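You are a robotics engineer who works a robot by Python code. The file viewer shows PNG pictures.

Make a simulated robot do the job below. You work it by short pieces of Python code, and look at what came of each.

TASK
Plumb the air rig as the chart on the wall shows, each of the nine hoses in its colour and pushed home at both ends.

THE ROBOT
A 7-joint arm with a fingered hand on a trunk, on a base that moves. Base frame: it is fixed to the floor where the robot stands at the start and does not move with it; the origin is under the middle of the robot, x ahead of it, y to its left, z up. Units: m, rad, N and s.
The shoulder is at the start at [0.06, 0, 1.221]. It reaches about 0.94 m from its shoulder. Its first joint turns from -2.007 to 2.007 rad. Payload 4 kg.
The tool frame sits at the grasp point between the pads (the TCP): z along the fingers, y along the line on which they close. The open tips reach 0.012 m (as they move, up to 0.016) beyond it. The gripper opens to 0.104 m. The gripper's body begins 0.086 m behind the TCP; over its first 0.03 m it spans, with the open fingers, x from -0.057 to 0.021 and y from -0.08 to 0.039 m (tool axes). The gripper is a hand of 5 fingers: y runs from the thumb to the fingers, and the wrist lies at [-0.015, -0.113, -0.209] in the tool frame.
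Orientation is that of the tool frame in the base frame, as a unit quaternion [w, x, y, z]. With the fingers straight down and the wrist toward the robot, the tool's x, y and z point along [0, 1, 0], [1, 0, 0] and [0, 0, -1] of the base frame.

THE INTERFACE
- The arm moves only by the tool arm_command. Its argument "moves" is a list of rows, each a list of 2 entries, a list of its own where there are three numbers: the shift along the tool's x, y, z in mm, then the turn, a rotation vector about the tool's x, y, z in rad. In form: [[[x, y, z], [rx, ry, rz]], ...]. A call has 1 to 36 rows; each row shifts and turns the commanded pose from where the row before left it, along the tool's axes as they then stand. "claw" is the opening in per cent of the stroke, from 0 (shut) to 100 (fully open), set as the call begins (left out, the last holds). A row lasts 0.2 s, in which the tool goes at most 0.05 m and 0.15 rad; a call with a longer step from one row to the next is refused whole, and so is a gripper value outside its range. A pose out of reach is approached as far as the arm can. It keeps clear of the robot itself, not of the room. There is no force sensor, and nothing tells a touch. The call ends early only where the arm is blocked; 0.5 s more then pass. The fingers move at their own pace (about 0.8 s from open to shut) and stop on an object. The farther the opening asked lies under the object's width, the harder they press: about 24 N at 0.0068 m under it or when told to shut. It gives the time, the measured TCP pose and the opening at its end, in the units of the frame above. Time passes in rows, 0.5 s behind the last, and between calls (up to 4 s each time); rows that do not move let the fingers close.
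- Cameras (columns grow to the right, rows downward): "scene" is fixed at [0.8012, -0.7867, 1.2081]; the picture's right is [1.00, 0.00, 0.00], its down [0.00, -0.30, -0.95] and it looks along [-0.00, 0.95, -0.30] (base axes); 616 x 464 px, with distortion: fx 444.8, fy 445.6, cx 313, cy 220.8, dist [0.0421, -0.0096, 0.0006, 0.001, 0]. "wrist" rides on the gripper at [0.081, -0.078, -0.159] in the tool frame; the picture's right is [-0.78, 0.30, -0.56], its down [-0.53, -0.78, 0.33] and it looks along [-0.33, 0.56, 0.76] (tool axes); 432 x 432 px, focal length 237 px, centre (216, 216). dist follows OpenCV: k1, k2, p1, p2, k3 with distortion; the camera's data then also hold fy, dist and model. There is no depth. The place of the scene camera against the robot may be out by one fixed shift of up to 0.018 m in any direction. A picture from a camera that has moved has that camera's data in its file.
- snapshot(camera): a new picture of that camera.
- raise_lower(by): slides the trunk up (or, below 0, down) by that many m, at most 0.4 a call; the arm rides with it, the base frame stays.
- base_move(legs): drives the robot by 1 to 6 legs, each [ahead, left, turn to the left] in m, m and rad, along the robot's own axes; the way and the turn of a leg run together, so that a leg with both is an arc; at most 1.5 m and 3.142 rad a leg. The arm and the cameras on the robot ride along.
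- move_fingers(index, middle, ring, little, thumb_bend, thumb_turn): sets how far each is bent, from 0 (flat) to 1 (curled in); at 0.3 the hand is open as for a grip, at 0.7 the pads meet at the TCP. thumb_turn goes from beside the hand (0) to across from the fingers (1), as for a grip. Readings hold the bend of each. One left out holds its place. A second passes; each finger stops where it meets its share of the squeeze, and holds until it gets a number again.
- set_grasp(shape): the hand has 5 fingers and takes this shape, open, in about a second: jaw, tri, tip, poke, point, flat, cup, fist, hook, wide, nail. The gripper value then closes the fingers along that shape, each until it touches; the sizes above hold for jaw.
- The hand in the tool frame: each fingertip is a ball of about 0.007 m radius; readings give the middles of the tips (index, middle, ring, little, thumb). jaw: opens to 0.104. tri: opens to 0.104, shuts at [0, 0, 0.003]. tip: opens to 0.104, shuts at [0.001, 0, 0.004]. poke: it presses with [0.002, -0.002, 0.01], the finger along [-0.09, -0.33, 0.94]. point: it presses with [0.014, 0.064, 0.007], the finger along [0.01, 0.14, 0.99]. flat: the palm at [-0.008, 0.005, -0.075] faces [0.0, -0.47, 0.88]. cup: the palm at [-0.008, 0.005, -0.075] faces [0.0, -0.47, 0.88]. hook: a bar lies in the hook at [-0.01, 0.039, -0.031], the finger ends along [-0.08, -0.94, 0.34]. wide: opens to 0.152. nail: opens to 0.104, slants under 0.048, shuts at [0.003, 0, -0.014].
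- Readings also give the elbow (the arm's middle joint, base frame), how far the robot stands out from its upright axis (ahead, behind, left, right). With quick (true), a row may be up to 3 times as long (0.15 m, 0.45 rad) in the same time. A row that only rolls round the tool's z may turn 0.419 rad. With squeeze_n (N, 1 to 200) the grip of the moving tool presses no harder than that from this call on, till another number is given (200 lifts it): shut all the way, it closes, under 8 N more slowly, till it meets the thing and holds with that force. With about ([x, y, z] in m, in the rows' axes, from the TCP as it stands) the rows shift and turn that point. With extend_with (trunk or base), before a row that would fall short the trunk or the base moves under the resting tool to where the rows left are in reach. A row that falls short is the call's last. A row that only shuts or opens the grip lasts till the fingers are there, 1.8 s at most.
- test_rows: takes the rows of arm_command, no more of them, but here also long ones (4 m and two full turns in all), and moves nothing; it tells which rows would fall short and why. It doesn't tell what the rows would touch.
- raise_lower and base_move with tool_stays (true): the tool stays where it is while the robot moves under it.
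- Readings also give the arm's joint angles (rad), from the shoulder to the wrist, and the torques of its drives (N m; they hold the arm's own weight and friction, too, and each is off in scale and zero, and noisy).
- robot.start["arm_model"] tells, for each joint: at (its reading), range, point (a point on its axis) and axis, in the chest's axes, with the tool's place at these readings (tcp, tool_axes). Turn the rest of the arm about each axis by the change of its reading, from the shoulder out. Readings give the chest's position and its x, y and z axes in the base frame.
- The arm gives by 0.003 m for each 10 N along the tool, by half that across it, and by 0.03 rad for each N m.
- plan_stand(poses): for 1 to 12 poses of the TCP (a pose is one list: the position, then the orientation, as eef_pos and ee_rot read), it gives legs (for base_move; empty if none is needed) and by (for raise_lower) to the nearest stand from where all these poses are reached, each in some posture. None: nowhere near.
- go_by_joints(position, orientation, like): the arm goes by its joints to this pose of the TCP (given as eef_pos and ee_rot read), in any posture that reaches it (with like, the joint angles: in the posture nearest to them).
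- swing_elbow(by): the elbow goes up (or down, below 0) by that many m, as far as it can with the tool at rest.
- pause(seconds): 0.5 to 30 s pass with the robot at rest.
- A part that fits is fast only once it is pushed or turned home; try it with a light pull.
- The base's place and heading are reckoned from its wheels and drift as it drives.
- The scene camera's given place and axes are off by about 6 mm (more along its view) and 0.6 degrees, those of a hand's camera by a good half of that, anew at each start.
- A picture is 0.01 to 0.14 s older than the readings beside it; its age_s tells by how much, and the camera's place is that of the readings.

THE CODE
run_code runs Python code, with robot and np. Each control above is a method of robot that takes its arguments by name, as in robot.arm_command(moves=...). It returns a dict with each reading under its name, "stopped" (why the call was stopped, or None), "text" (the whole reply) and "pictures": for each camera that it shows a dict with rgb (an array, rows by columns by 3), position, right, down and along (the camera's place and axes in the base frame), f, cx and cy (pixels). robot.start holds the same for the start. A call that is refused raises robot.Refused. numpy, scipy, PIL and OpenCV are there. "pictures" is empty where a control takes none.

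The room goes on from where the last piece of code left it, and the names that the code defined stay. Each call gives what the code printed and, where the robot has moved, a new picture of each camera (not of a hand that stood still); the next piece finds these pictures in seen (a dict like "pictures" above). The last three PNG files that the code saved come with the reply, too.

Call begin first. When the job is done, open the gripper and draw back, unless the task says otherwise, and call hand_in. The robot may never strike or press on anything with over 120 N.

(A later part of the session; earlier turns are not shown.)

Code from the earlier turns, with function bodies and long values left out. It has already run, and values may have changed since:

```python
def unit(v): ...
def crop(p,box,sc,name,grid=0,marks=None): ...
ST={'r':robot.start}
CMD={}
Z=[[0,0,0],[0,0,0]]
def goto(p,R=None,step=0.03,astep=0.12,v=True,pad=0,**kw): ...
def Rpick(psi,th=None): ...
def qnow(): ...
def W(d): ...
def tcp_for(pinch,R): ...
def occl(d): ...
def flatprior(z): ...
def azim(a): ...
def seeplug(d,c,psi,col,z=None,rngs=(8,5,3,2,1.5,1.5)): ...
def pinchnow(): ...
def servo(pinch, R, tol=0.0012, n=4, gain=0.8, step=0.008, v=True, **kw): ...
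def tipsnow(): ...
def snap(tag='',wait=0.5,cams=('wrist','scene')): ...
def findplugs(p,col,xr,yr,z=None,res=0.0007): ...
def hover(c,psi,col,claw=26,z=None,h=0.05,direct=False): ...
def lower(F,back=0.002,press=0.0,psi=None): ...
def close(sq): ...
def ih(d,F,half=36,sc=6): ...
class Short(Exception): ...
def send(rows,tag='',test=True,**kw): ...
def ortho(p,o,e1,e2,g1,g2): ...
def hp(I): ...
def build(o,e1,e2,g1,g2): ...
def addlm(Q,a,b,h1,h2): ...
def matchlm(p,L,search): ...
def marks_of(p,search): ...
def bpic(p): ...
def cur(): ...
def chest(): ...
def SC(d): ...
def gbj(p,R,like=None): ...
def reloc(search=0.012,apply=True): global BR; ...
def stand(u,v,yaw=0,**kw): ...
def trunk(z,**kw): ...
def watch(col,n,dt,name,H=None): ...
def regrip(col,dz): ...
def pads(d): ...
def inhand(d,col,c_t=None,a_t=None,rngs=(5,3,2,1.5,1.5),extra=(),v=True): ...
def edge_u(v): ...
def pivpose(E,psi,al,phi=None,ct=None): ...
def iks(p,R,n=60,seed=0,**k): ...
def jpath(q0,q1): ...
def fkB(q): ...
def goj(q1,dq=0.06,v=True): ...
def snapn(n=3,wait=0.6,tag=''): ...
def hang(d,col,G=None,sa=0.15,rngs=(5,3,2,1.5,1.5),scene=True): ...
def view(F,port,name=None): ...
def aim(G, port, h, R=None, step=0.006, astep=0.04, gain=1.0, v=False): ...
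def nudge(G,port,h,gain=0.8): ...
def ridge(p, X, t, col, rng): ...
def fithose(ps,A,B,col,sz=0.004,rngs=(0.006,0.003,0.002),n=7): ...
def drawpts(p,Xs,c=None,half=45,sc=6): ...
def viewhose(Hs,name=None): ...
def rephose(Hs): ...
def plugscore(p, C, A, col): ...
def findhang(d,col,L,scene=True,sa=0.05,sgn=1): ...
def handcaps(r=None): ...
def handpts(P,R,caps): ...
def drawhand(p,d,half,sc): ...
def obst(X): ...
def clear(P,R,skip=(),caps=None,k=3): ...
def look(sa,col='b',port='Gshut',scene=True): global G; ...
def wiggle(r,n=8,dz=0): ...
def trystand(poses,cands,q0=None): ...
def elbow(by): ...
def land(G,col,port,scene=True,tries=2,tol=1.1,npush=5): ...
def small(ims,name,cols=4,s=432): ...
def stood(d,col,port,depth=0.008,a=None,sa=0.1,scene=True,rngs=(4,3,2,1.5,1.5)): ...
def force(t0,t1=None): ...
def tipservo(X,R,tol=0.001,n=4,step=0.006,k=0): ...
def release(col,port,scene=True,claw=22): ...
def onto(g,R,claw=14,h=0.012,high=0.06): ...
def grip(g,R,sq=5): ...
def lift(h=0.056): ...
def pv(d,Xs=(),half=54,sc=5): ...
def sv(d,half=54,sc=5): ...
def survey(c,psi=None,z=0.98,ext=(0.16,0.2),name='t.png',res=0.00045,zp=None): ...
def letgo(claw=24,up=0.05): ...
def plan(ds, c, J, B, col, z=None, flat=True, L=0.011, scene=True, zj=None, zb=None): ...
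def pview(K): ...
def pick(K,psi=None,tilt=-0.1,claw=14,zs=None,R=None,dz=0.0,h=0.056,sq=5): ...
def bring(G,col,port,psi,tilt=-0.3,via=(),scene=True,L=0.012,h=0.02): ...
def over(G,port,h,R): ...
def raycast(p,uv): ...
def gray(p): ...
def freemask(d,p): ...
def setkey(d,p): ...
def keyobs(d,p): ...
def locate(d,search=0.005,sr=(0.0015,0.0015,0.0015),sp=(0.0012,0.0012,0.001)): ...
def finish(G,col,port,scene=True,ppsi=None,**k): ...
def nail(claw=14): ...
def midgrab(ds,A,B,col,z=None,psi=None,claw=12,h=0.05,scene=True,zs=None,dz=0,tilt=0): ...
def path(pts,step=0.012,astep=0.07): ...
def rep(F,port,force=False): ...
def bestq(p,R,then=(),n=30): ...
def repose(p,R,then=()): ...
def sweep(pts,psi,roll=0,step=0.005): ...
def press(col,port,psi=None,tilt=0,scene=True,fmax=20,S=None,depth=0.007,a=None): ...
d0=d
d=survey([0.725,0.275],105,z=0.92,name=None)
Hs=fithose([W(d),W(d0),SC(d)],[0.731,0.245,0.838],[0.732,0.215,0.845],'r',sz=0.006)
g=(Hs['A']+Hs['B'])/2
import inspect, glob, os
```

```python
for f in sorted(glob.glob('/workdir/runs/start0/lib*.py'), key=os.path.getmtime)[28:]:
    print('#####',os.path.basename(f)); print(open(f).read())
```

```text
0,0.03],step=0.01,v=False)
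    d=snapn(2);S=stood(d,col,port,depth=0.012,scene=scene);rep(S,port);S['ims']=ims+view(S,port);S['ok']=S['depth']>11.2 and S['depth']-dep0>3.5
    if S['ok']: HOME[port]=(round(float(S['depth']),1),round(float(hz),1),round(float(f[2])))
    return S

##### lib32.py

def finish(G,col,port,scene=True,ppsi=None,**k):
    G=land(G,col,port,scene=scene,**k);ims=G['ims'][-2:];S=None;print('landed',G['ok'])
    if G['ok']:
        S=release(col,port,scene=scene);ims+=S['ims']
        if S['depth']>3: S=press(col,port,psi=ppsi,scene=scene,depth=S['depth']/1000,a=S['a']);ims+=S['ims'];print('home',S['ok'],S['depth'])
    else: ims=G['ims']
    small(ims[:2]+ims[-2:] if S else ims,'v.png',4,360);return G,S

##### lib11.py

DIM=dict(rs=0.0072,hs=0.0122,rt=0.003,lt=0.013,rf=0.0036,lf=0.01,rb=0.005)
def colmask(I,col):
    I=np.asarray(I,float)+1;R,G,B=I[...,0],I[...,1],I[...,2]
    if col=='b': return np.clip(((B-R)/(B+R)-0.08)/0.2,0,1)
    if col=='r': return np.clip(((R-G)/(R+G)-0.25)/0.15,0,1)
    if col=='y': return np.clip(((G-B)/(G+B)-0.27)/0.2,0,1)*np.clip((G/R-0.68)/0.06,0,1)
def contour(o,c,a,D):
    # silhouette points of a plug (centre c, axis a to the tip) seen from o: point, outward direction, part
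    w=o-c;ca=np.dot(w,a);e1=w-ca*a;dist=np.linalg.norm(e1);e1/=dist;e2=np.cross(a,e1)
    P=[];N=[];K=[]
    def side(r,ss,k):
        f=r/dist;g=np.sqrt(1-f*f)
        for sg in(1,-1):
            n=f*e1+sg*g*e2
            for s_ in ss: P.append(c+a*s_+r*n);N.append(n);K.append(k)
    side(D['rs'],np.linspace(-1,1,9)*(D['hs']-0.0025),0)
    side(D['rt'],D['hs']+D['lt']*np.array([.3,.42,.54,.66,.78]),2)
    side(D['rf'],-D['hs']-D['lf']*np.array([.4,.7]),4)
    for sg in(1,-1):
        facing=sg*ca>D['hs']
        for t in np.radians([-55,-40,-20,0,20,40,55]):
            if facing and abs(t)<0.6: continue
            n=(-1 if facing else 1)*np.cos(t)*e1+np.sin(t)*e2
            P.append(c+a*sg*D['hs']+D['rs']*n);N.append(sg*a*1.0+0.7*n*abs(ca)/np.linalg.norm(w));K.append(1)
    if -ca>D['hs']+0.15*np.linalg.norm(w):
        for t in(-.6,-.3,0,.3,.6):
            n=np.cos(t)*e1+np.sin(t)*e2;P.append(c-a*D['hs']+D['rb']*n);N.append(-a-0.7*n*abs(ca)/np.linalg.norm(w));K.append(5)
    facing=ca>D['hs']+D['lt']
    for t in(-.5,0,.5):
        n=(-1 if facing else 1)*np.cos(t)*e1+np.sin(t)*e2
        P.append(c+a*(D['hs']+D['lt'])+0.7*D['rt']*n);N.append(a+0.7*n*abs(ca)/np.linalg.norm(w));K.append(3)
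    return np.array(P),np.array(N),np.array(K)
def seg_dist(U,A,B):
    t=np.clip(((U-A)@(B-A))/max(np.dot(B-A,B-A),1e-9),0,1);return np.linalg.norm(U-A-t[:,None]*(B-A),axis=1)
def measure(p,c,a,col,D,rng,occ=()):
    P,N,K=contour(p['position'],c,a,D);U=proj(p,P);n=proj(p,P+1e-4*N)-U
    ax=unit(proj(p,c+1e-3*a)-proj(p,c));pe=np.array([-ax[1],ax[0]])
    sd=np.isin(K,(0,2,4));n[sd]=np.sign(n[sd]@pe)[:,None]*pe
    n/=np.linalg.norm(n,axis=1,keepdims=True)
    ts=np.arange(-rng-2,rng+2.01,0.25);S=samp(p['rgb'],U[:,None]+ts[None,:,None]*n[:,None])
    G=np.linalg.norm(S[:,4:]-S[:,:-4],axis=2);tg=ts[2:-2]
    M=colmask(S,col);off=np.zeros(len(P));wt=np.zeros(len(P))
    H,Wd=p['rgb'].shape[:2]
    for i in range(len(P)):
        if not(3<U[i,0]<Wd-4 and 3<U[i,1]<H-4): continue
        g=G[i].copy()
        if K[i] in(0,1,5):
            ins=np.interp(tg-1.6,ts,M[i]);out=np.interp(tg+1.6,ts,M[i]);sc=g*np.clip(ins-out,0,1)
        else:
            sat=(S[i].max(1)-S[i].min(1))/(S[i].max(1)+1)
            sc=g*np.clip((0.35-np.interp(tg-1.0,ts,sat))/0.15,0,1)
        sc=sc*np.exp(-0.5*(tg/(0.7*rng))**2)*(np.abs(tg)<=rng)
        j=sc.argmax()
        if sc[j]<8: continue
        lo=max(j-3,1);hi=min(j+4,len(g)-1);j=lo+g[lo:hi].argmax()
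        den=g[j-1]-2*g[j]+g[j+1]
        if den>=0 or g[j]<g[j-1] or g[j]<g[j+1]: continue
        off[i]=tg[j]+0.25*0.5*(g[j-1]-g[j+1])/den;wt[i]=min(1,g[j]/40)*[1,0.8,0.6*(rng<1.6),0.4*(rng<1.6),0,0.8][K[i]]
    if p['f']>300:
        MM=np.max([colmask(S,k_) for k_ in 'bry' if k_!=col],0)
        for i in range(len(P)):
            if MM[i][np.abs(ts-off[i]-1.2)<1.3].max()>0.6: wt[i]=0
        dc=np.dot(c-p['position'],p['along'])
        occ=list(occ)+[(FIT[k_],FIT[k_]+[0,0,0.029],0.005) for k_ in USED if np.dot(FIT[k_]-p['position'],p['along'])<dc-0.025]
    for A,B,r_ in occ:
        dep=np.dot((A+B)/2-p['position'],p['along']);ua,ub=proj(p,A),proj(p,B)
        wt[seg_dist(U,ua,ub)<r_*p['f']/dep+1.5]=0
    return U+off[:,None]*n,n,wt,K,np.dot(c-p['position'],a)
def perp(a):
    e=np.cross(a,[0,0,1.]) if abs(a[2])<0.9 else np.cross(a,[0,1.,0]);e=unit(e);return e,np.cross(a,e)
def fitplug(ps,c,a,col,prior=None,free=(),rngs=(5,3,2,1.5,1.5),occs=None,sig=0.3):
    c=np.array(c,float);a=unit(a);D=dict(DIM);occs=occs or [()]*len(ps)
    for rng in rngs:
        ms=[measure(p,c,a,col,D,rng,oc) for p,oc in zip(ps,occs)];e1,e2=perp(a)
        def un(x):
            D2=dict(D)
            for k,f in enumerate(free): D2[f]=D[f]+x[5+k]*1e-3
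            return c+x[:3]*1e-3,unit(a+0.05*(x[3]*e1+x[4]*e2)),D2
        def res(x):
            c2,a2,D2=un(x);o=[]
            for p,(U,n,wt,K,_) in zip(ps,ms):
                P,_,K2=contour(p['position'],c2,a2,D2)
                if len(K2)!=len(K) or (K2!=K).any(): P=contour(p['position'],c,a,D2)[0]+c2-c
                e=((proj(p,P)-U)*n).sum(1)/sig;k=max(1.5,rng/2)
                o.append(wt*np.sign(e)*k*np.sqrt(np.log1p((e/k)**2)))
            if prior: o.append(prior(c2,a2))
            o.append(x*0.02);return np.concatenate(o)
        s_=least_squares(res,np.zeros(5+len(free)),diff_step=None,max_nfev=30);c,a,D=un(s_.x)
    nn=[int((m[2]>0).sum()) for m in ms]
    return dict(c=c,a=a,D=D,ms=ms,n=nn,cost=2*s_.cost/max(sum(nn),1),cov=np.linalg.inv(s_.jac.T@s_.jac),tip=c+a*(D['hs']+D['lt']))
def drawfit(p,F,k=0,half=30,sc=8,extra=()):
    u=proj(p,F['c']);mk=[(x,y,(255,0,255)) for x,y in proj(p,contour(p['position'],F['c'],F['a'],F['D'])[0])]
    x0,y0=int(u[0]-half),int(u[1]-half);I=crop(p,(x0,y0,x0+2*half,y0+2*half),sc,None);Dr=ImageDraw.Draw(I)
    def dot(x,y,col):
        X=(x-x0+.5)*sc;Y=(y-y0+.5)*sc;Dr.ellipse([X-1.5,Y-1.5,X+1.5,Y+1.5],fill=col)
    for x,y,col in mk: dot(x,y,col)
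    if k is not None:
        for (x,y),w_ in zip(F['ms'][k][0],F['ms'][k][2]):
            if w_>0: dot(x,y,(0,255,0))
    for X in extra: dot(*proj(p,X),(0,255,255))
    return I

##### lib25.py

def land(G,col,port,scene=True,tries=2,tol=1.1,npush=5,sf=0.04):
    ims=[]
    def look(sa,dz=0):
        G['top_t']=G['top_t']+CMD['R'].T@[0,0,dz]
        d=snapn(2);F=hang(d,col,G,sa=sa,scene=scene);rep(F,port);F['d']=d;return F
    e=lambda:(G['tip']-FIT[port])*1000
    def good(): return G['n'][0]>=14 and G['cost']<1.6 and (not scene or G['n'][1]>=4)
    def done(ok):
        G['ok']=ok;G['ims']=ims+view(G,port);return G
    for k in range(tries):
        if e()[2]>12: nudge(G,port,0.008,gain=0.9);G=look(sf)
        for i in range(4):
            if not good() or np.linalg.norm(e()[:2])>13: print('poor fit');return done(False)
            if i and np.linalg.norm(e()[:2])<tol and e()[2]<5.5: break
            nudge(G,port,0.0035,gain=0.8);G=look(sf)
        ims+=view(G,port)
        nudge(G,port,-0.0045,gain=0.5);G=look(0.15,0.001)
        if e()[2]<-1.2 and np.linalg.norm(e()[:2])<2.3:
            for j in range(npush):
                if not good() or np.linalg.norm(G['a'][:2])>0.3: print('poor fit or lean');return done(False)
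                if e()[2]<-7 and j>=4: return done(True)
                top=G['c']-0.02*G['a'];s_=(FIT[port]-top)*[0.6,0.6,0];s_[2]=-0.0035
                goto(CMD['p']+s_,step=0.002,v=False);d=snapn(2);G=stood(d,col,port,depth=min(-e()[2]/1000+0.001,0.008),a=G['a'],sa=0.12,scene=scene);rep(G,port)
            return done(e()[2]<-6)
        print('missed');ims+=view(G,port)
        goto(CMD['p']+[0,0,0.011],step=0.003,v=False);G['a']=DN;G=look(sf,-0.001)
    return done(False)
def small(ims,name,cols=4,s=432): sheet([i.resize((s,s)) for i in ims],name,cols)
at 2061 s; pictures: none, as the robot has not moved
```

```python
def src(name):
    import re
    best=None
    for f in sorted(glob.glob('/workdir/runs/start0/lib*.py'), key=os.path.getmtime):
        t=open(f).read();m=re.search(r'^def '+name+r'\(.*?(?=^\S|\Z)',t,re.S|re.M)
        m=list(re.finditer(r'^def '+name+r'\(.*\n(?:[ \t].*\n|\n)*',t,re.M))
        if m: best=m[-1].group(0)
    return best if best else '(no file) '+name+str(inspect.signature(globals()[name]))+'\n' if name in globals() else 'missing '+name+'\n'
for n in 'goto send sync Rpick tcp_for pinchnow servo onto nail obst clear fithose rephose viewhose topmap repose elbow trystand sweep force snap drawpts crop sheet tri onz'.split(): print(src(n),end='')
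```

```text
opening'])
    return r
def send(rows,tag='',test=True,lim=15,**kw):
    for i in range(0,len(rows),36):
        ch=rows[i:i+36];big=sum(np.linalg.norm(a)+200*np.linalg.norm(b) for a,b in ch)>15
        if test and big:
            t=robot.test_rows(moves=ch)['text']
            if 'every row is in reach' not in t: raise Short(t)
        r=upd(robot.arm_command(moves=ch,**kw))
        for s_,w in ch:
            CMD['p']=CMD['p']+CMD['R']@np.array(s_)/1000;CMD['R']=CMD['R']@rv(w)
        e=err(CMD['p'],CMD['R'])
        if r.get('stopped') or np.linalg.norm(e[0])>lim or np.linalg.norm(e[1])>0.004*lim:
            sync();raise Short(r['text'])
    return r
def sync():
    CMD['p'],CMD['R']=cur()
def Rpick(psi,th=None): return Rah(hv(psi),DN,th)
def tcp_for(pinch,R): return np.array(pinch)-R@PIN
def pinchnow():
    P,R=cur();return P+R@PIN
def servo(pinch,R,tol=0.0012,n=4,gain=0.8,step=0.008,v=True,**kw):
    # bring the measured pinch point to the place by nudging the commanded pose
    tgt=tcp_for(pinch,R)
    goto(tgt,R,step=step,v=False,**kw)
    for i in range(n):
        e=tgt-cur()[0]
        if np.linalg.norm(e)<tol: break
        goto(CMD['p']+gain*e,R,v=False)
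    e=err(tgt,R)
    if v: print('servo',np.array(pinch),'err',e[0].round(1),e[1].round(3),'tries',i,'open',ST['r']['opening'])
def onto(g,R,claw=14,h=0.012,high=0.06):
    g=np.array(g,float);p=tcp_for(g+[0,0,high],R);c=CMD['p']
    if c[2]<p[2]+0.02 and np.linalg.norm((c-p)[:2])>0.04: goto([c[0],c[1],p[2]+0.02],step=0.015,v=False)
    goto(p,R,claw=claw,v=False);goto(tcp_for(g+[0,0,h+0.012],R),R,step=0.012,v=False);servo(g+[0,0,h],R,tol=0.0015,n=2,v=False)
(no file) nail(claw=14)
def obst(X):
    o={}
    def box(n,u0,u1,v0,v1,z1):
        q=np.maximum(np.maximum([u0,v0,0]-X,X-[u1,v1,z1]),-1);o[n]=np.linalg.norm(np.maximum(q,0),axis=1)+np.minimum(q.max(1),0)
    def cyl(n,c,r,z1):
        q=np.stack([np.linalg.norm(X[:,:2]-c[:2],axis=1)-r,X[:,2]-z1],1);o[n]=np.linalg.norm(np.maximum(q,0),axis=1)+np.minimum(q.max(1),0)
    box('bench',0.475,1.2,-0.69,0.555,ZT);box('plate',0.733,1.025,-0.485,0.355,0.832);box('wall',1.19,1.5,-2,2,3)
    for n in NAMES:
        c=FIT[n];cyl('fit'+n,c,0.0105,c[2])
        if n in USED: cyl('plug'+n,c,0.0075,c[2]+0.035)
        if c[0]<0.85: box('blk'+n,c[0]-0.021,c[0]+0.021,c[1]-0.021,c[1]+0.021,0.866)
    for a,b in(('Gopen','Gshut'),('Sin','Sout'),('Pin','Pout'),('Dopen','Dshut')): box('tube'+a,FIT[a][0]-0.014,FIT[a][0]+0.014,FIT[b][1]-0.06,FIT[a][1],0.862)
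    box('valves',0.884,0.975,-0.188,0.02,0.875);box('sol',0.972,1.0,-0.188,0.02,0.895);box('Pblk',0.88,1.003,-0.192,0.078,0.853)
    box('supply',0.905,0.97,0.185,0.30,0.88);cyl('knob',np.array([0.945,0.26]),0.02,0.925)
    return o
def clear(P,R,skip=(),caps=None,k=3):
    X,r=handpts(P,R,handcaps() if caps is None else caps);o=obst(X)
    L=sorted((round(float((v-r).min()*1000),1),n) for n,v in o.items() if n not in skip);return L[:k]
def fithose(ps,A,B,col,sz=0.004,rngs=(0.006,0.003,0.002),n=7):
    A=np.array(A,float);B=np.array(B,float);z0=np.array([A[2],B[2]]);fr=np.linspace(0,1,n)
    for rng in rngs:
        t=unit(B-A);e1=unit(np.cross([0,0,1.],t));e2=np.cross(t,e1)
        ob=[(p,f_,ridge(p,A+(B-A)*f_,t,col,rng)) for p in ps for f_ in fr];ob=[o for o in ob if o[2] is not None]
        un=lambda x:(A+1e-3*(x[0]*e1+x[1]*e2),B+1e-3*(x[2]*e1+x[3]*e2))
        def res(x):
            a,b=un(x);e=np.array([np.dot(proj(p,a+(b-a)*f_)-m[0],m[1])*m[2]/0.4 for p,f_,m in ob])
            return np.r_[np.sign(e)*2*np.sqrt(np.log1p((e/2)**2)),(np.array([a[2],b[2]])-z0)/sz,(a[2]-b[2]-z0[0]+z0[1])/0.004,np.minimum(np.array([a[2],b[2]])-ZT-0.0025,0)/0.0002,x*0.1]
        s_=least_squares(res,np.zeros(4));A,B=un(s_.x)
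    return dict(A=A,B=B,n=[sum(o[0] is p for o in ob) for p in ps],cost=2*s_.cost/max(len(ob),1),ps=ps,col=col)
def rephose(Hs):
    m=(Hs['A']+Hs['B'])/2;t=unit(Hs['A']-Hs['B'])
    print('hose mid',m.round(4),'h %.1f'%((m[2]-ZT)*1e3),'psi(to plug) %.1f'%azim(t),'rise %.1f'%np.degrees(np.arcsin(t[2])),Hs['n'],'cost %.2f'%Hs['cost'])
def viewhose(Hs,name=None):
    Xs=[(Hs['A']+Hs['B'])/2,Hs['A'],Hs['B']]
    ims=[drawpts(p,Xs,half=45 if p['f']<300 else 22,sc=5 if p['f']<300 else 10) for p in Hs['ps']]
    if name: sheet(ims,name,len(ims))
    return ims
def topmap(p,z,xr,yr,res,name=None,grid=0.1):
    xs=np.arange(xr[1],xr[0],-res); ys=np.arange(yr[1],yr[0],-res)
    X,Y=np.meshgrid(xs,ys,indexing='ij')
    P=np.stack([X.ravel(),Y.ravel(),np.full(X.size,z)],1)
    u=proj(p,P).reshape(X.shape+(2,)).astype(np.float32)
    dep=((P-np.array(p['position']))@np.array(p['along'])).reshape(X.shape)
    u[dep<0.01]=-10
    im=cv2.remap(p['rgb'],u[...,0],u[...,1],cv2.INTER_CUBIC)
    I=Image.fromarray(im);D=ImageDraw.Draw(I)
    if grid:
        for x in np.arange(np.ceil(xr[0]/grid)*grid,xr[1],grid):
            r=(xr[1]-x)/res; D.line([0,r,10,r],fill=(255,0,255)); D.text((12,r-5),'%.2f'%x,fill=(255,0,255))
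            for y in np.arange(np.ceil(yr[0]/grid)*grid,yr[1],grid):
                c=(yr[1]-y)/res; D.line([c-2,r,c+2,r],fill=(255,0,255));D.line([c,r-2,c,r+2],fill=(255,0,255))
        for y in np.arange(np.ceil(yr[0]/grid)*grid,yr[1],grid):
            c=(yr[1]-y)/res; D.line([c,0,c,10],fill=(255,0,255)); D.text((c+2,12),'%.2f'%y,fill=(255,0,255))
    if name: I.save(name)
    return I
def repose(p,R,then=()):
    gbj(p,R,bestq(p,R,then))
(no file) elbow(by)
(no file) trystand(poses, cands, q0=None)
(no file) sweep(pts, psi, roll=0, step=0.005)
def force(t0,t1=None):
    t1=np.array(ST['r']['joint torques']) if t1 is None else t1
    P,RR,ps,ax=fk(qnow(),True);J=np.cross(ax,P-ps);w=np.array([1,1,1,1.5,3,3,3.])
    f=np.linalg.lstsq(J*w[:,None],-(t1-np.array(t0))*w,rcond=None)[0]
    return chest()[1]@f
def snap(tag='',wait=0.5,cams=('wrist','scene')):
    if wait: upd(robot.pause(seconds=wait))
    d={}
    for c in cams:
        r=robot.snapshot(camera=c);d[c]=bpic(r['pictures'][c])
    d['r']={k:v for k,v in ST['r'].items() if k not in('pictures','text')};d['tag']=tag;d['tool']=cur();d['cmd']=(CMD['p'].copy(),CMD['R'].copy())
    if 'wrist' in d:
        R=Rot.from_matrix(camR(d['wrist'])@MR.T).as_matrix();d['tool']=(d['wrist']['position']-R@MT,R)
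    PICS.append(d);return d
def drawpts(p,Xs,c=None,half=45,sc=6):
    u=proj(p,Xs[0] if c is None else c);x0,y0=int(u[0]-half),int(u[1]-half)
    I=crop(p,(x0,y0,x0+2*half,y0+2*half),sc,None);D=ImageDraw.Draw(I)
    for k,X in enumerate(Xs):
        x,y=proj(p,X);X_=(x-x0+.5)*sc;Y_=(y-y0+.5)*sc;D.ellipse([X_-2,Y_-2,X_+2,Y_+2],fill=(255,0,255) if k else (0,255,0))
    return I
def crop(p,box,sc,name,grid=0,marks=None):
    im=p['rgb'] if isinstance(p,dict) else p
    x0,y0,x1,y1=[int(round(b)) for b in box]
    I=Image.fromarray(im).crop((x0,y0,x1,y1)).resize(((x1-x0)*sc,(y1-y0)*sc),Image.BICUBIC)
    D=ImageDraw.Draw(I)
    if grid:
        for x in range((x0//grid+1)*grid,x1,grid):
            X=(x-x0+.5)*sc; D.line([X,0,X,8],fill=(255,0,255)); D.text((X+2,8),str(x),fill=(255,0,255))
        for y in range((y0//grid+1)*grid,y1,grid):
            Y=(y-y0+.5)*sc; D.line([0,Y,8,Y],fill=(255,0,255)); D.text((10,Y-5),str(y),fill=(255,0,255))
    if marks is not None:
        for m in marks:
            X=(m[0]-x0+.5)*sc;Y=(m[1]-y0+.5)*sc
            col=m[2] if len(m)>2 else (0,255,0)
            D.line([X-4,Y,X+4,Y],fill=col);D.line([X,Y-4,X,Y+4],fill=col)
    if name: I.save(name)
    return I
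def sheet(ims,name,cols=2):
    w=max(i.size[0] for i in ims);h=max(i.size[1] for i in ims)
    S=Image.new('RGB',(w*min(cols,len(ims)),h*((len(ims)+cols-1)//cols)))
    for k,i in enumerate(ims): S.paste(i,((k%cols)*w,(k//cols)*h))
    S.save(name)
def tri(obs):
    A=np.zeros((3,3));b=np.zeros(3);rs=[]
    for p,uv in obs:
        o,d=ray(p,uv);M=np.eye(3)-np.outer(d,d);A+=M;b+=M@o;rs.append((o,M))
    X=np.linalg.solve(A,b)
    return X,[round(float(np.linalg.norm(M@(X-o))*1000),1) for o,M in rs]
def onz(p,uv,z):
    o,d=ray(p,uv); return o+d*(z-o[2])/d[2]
at 2061 s; pictures: none, as the robot has not moved
```

```python
print(cur()[0],azim(cur()[1][:,0]),ST['r']['shape'],ST['r']['opening'],chest()[0],qnow().round(2))
d=survey([0.70,0.22],105,z=0.98,ext=(0.2,0.24),res=0.00045,name='t.png')
crop(SC(d),(0,0,616,464),2,'s.png')
```

```text
[0.7312 0.2694 0.9173] 104.75223812494991 nail 0.0103 [0.2012 0.1794 1.2221] [-0.18  0.82 -0.07  2.   -0.33 -0.35  0.25]
q [ 0.13  0.61  0.1   2.12 -0.55 -0.25  0.27]
at 2064 s; pictures: scene, wrist, t.png, s.png
```

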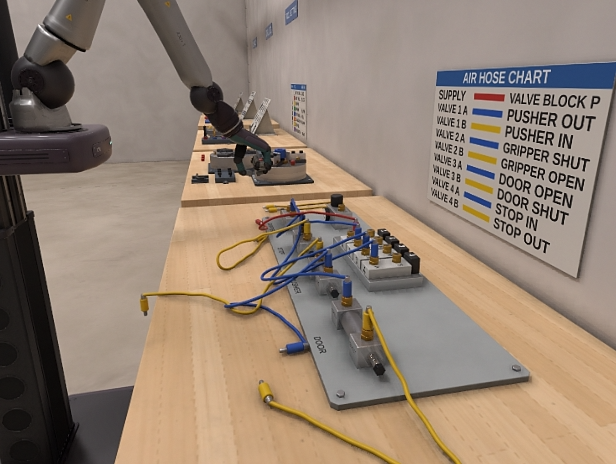

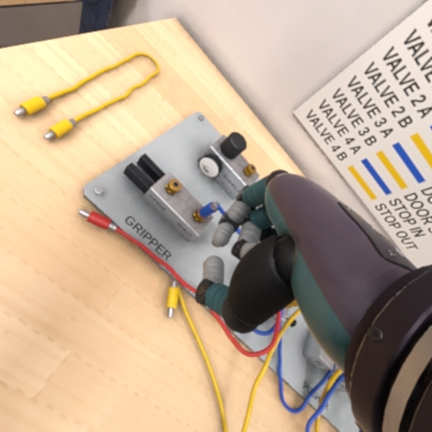

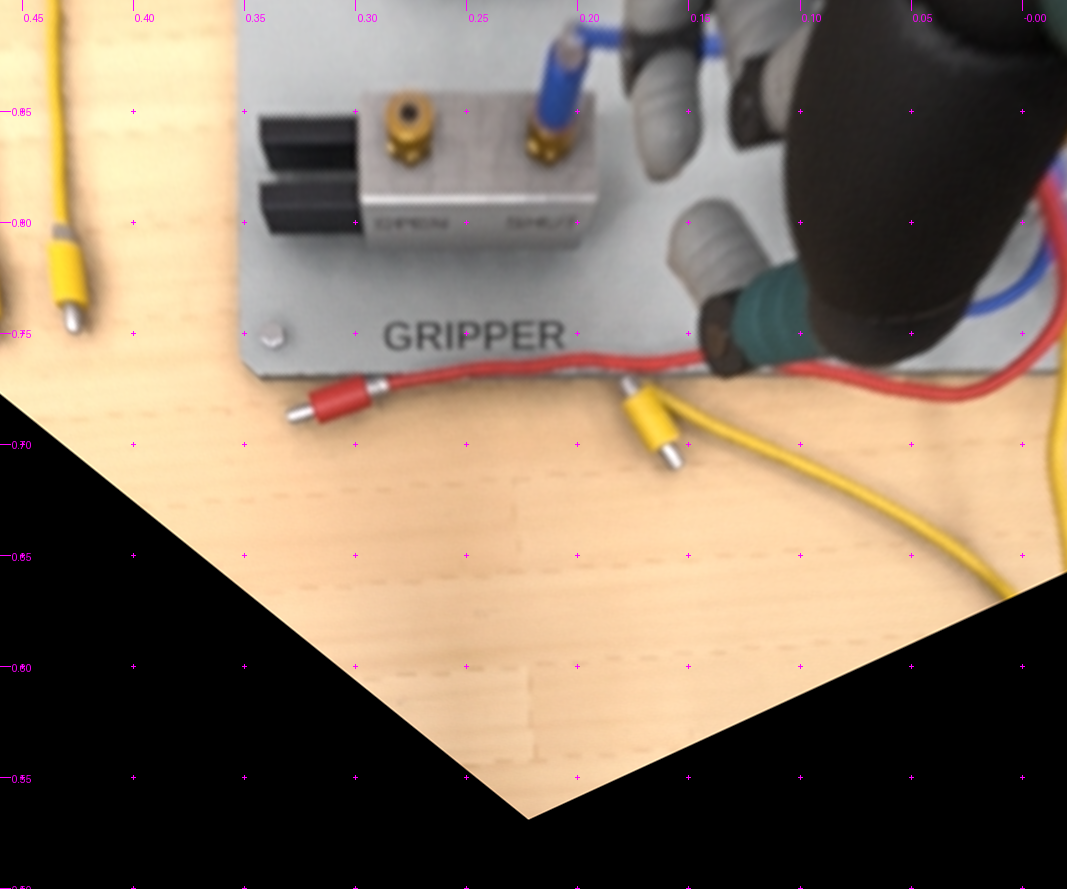

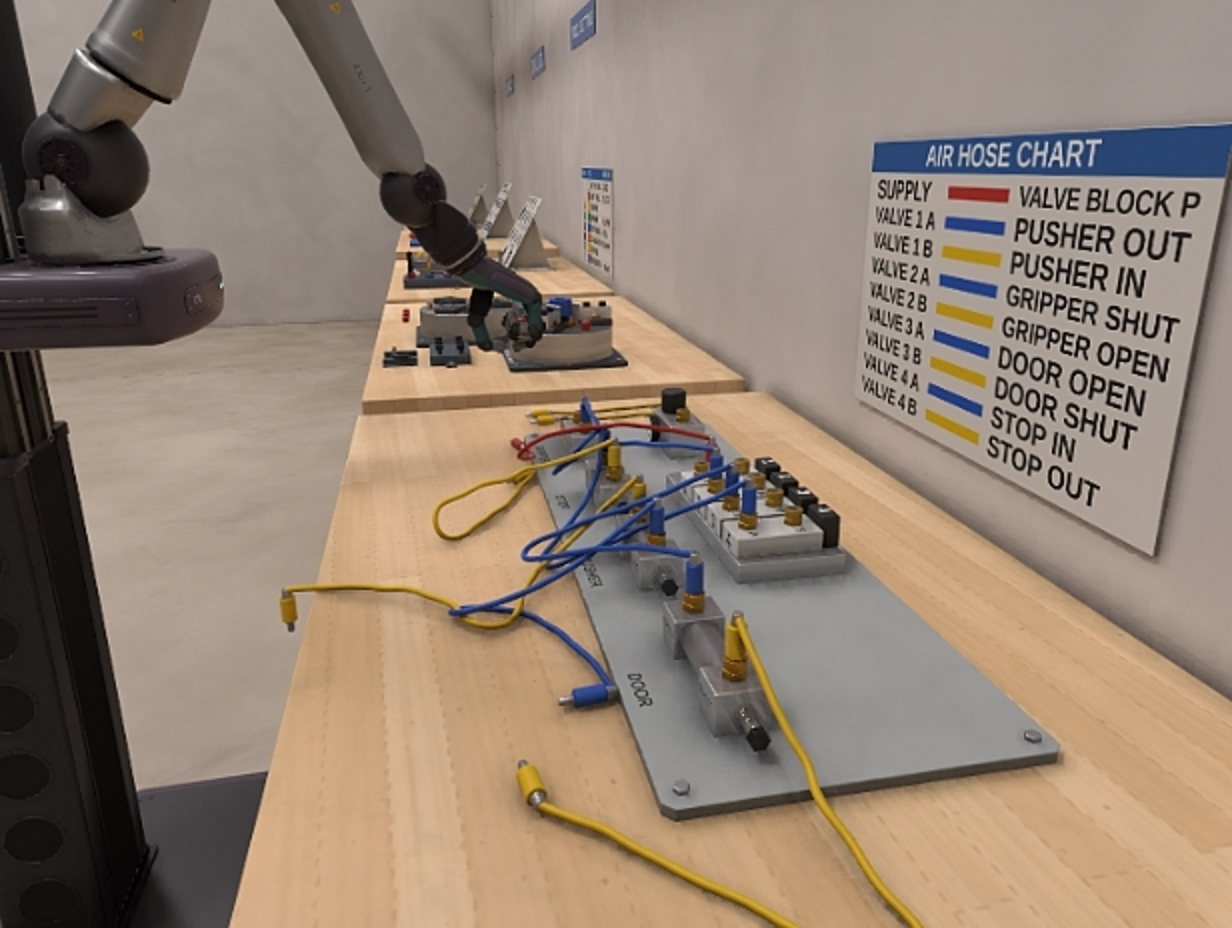

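```python
print(g)
for psi in (90,100,110,120):
  for tilt in (0,-0.15,-0.25):
    R=Rpick(psi,tilt);print(psi,tilt,clear(tcp_for(g,R),R))
```

```text
[0.7303 0.2297 0.8409]
90 0 [(-0.1, 'blkGshut'), (1.6, 'plate'), (6.5, 'tubeGopen')]
90 -0.15 [(-0.1, 'blkGshut'), (1.4, 'plate'), (6.5, 'tubeGopen')]
90 -0.25 [(-0.1, 'blkGshut'), (1.4, 'plate'), (6.5, 'tubeGopen')]
100 0 [(1.6, 'plate'), (1.8, 'blkGshut'), (5.3, 'blkGopen')]
100 -0.15 [(1.4, 'plate'), (2.8, 'blkGshut'), (4.2, 'blkGopen')]
100 -0.25 [(1.4, 'plate'), (3.6, 'blkGopen'), (3.6, 'blkGshut')]
110 0 [(1.6, 'plate'), (4.5, 'blkGopen'), (7.7, 'blkGshut')]
110 -0.15 [(1.4, 'plate'), (5.1, 'blkGopen'), (9.6, 'blkGshut')]
110 -0.25 [(1.4, 'plate'), (5.6, 'blkGopen'), (10.9, 'blkGshut')]
120 0 [(1.6, 'plate'), (8.7, 'blkGopen'), (11.6, 'bench')]
120 -0.15 [(1.4, 'plate'), (9.8, 'blkGopen'), (11.4, 'bench')]
120 -0.25 [(1.4, 'plate'), (10.5, 'blkGopen'), (11.4, 'bench')]
at 2064 s; pictures: none, as the robot has not moved
```

```python
R=Rpick(118,-0.2);g0=g.copy()
onto(g0,R,claw=9,h=0.014);d=snap();t=unit(Hs['A']-Hs['B'])
H2=fithose([W(d)]+Hs['ps'],g0+0.012*t,g0-0.012*t,'r',sz=0.002,rngs=(0.003,0.002));rephose(H2);g=(H2['A']+H2['B'])/2
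small([pv(d,[g]),sv(d)],'v.png',2,540)
```

```text
hose mid [0.7297 0.2301 0.8424] h 20.4 psi(to plug) 89.6 rise -6.8 [5, 4, 7, 5] cost 0.65
at 2069 s; pictures: scene, wrist, v.png
```

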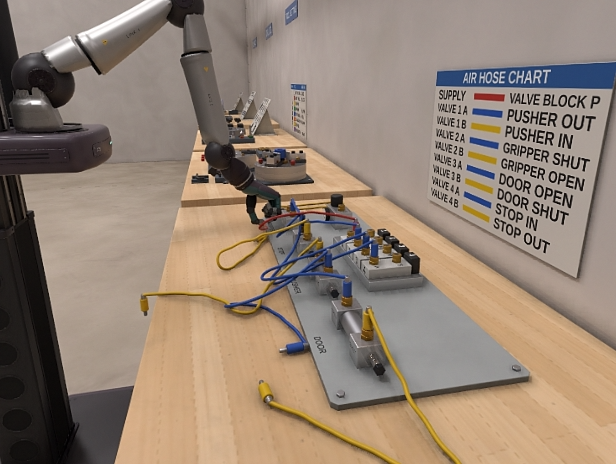

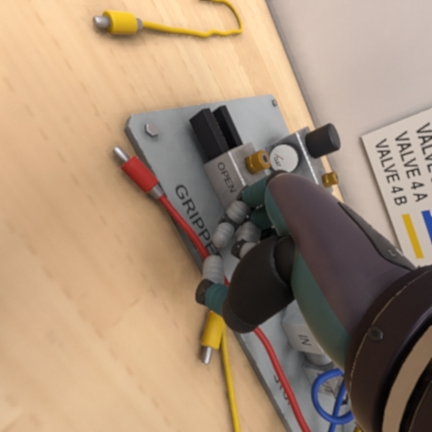

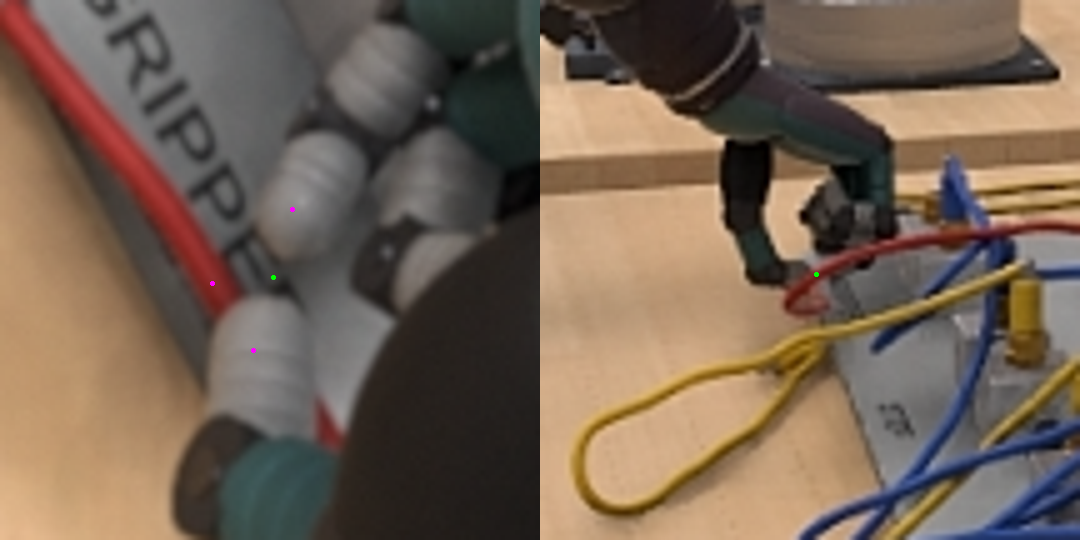

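```python
g[2]=0.8410
grip(g,R);d=snap();ims=[pv(d)]
lift(0.04);d=snap();ims+=[pv(d,half=108,sc=3),sv(d,half=90,sc=3)]
small(ims,'v.png',3,480)
```

```text
pinch err [ 0.3  0.3 -1.4] q [-0.22  1.11 -0.19  1.91 -0.35 -0.58  0.01]
closed 0.0004 [0.004, 0.0059, -0.013] [0.0013, -0.0107, -0.0159]
at 2076 s; pictures: scene, wrist, v.png
```

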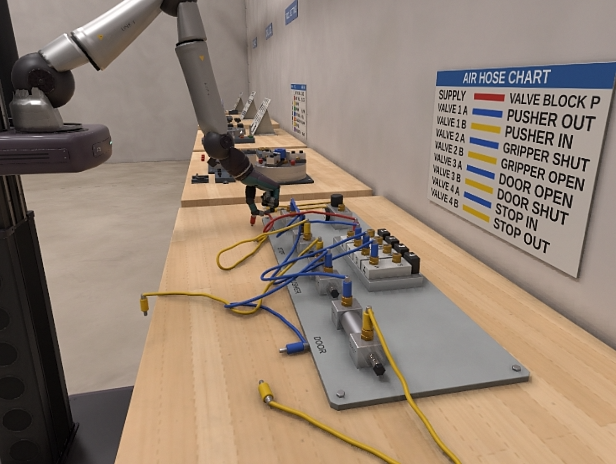

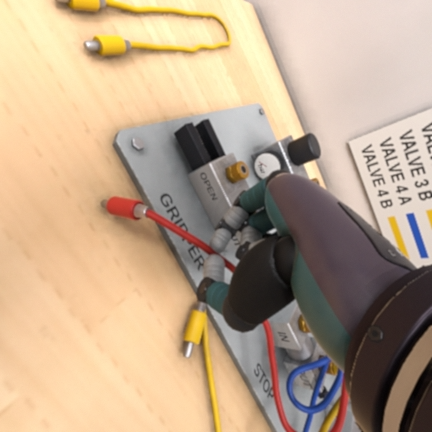

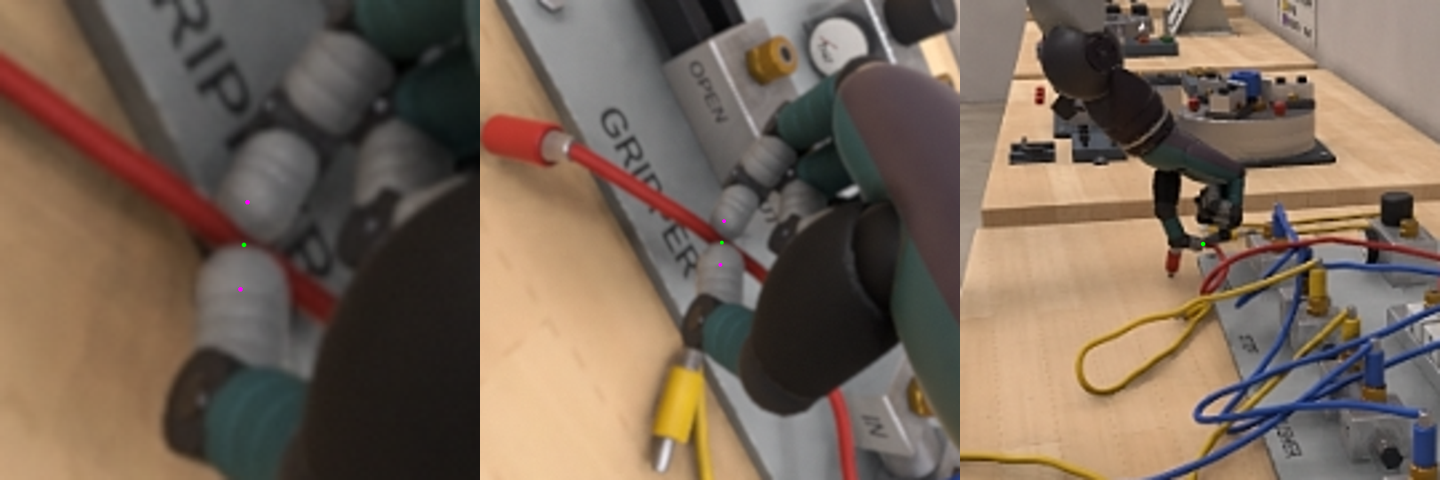

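```python
path([((0.69,0.25,0.888),118),((0.662,0.258,0.882),120)]);d=snap(wait=1);ims=[pv(d,half=108,sc=3),sv(d,half=90,sc=3)]
path([((0.664,0.254,0.866),120),((0.672,0.238,0.848),120),((0.678,0.226,0.833),120)],step=0.006);d=snap(wait=1);ims+=[pv(d,half=108,sc=3),sv(d,half=90,sc=3)]
small(ims,'v.png',4,400)
```

```text
at 2086 s; pictures: scene, wrist, v.png
```

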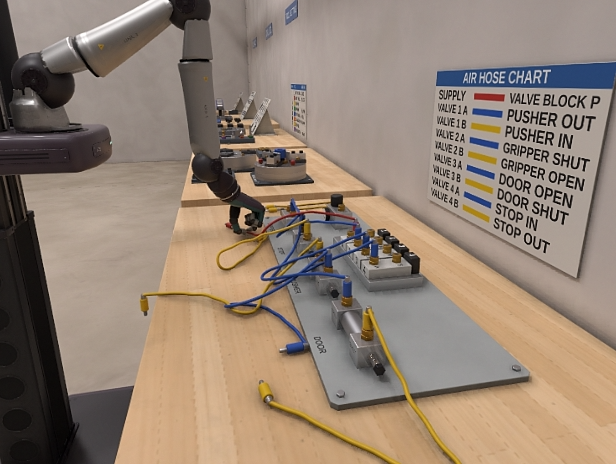

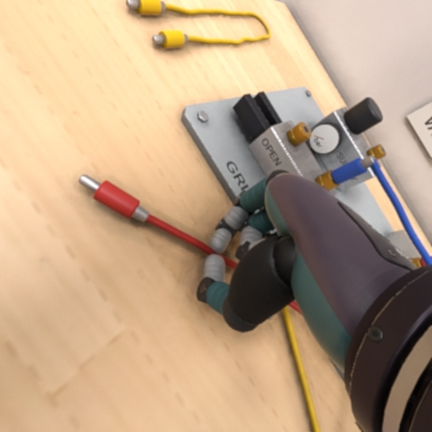

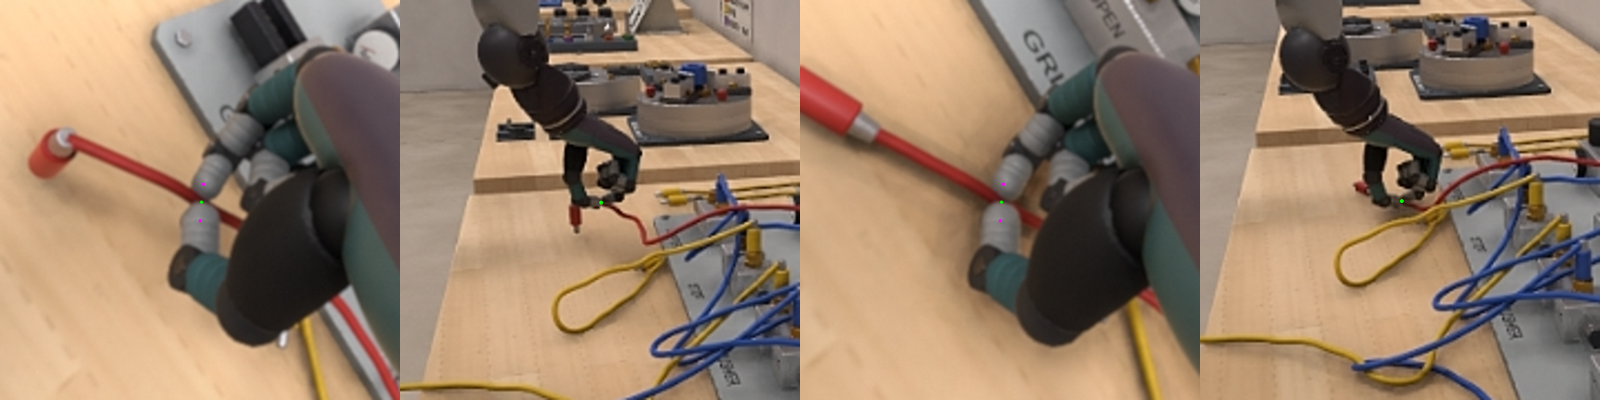

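```python
letgo(claw=14);d=survey([0.66,0.27],118,z=0.92,ext=(0.12,0.14),res=0.0003,name='t.png')
```

```text
q [-0.06  0.77  0.    2.17 -0.58 -0.47  0.19]
at 2094 s; pictures: scene, wrist, t.png
```

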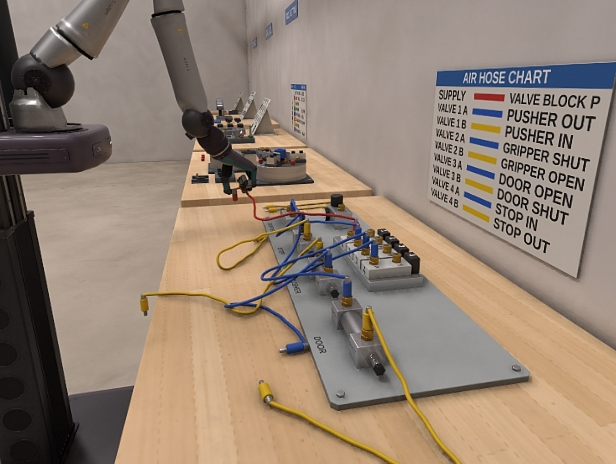

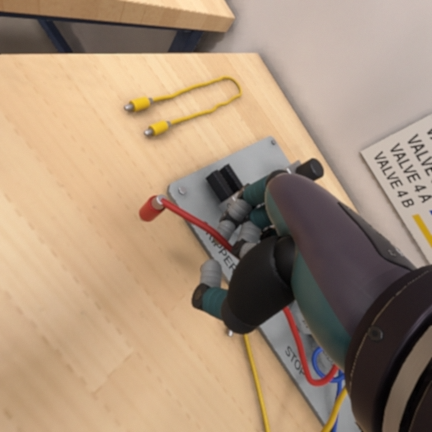

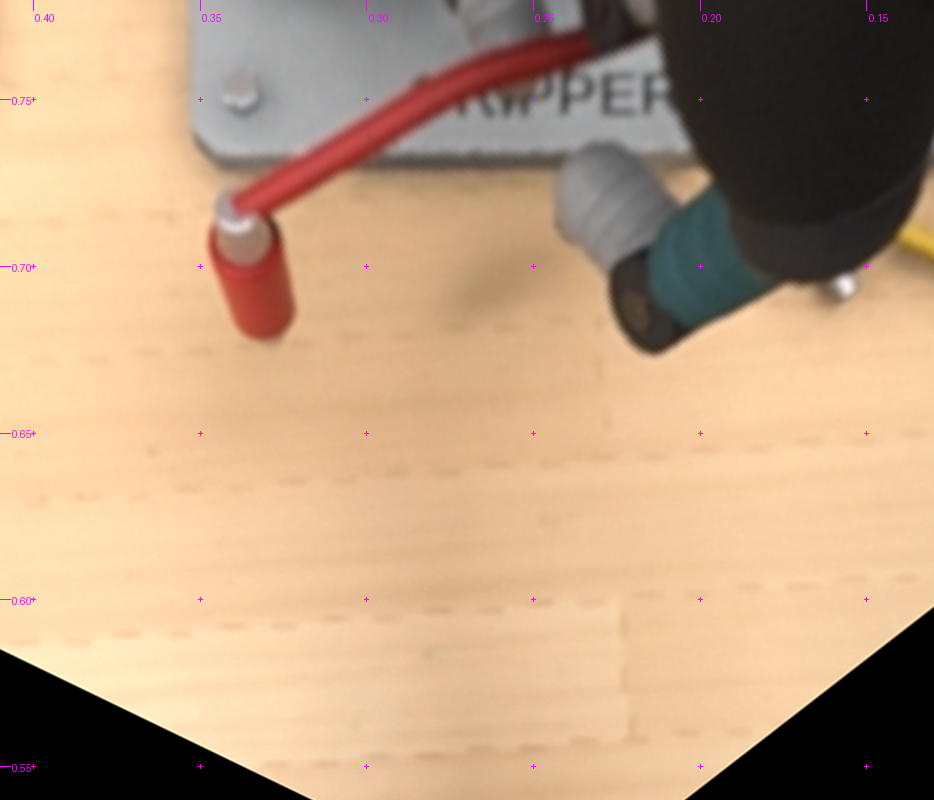

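```python
path([((0.655,0.262,0.884),120),((0.657,0.256,0.866),120),((0.665,0.240,0.848),120),((0.671,0.228,0.8315),120)],step=0.006);d=snap(wait=1);ims=[pv(d,half=108,sc=3),sv(d,half=90,sc=3)]
send([Z]*5,claw=26);d=snap(wait=1);ims+=[pv(d,half=108,sc=3),sv(d,half=90,sc=3)]
small(ims,'v.png',4,400)
```

```text
at 2106 s; pictures: scene, wrist, v.png
```

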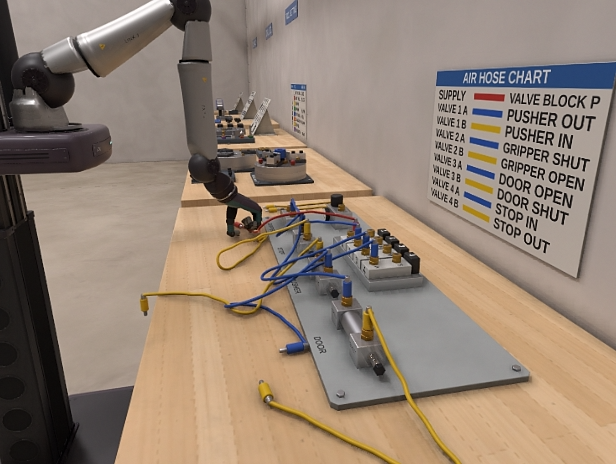

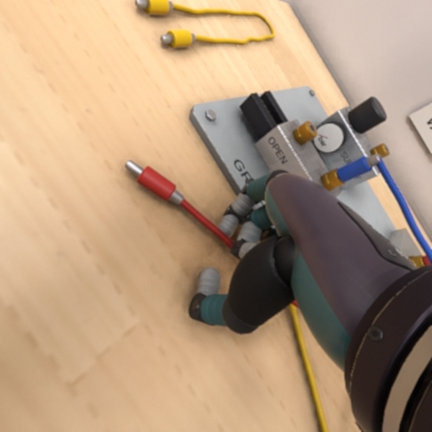

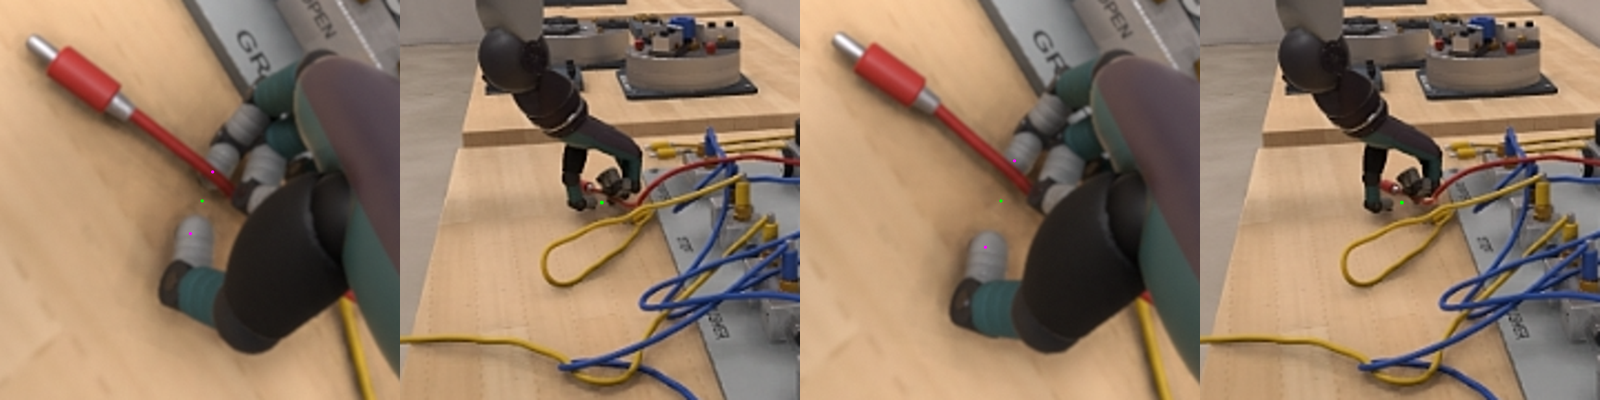

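```python
send([Z]*5,claw=45);d=snap(wait=1);ims=[pv(d,half=108,sc=3),sv(d,half=90,sc=3)]
print(clear(*cur()))
small(ims,'v.png',2,600)
```

```text
[(-0.1, 'bench'), (6.3, 'plate'), (51.8, 'blkGopen')]
at 2108 s; pictures: scene, wrist, v.png
```

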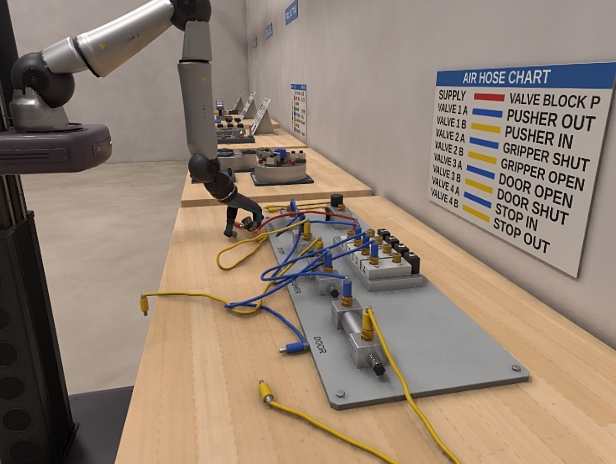

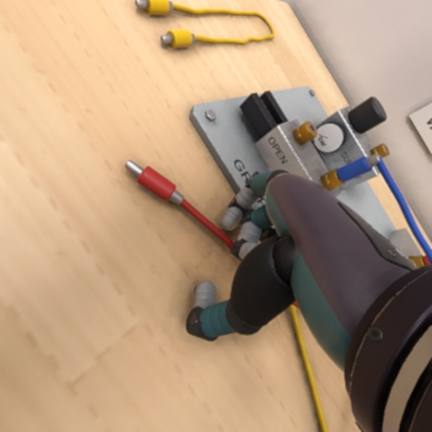

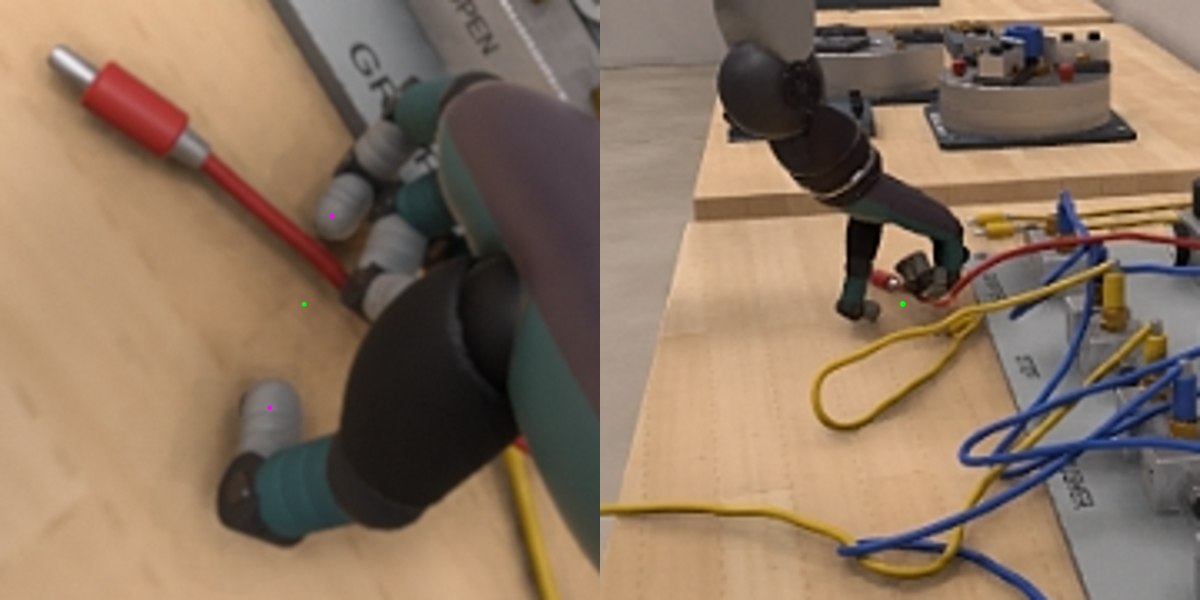

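```python
goto(CMD['p']+[0,0,0.015],step=0.004,v=False);goto(CMD['p']+[0,0,0.04],step=0.01,v=False)
d=survey([0.67,0.27],118,z=0.92,ext=(0.12,0.14),res=0.0003,name='t.png')
```

```text
q [-0.08  0.78 -0.02  2.14 -0.62 -0.46  0.23]
at 2113 s; pictures: scene, wrist, t.png
```

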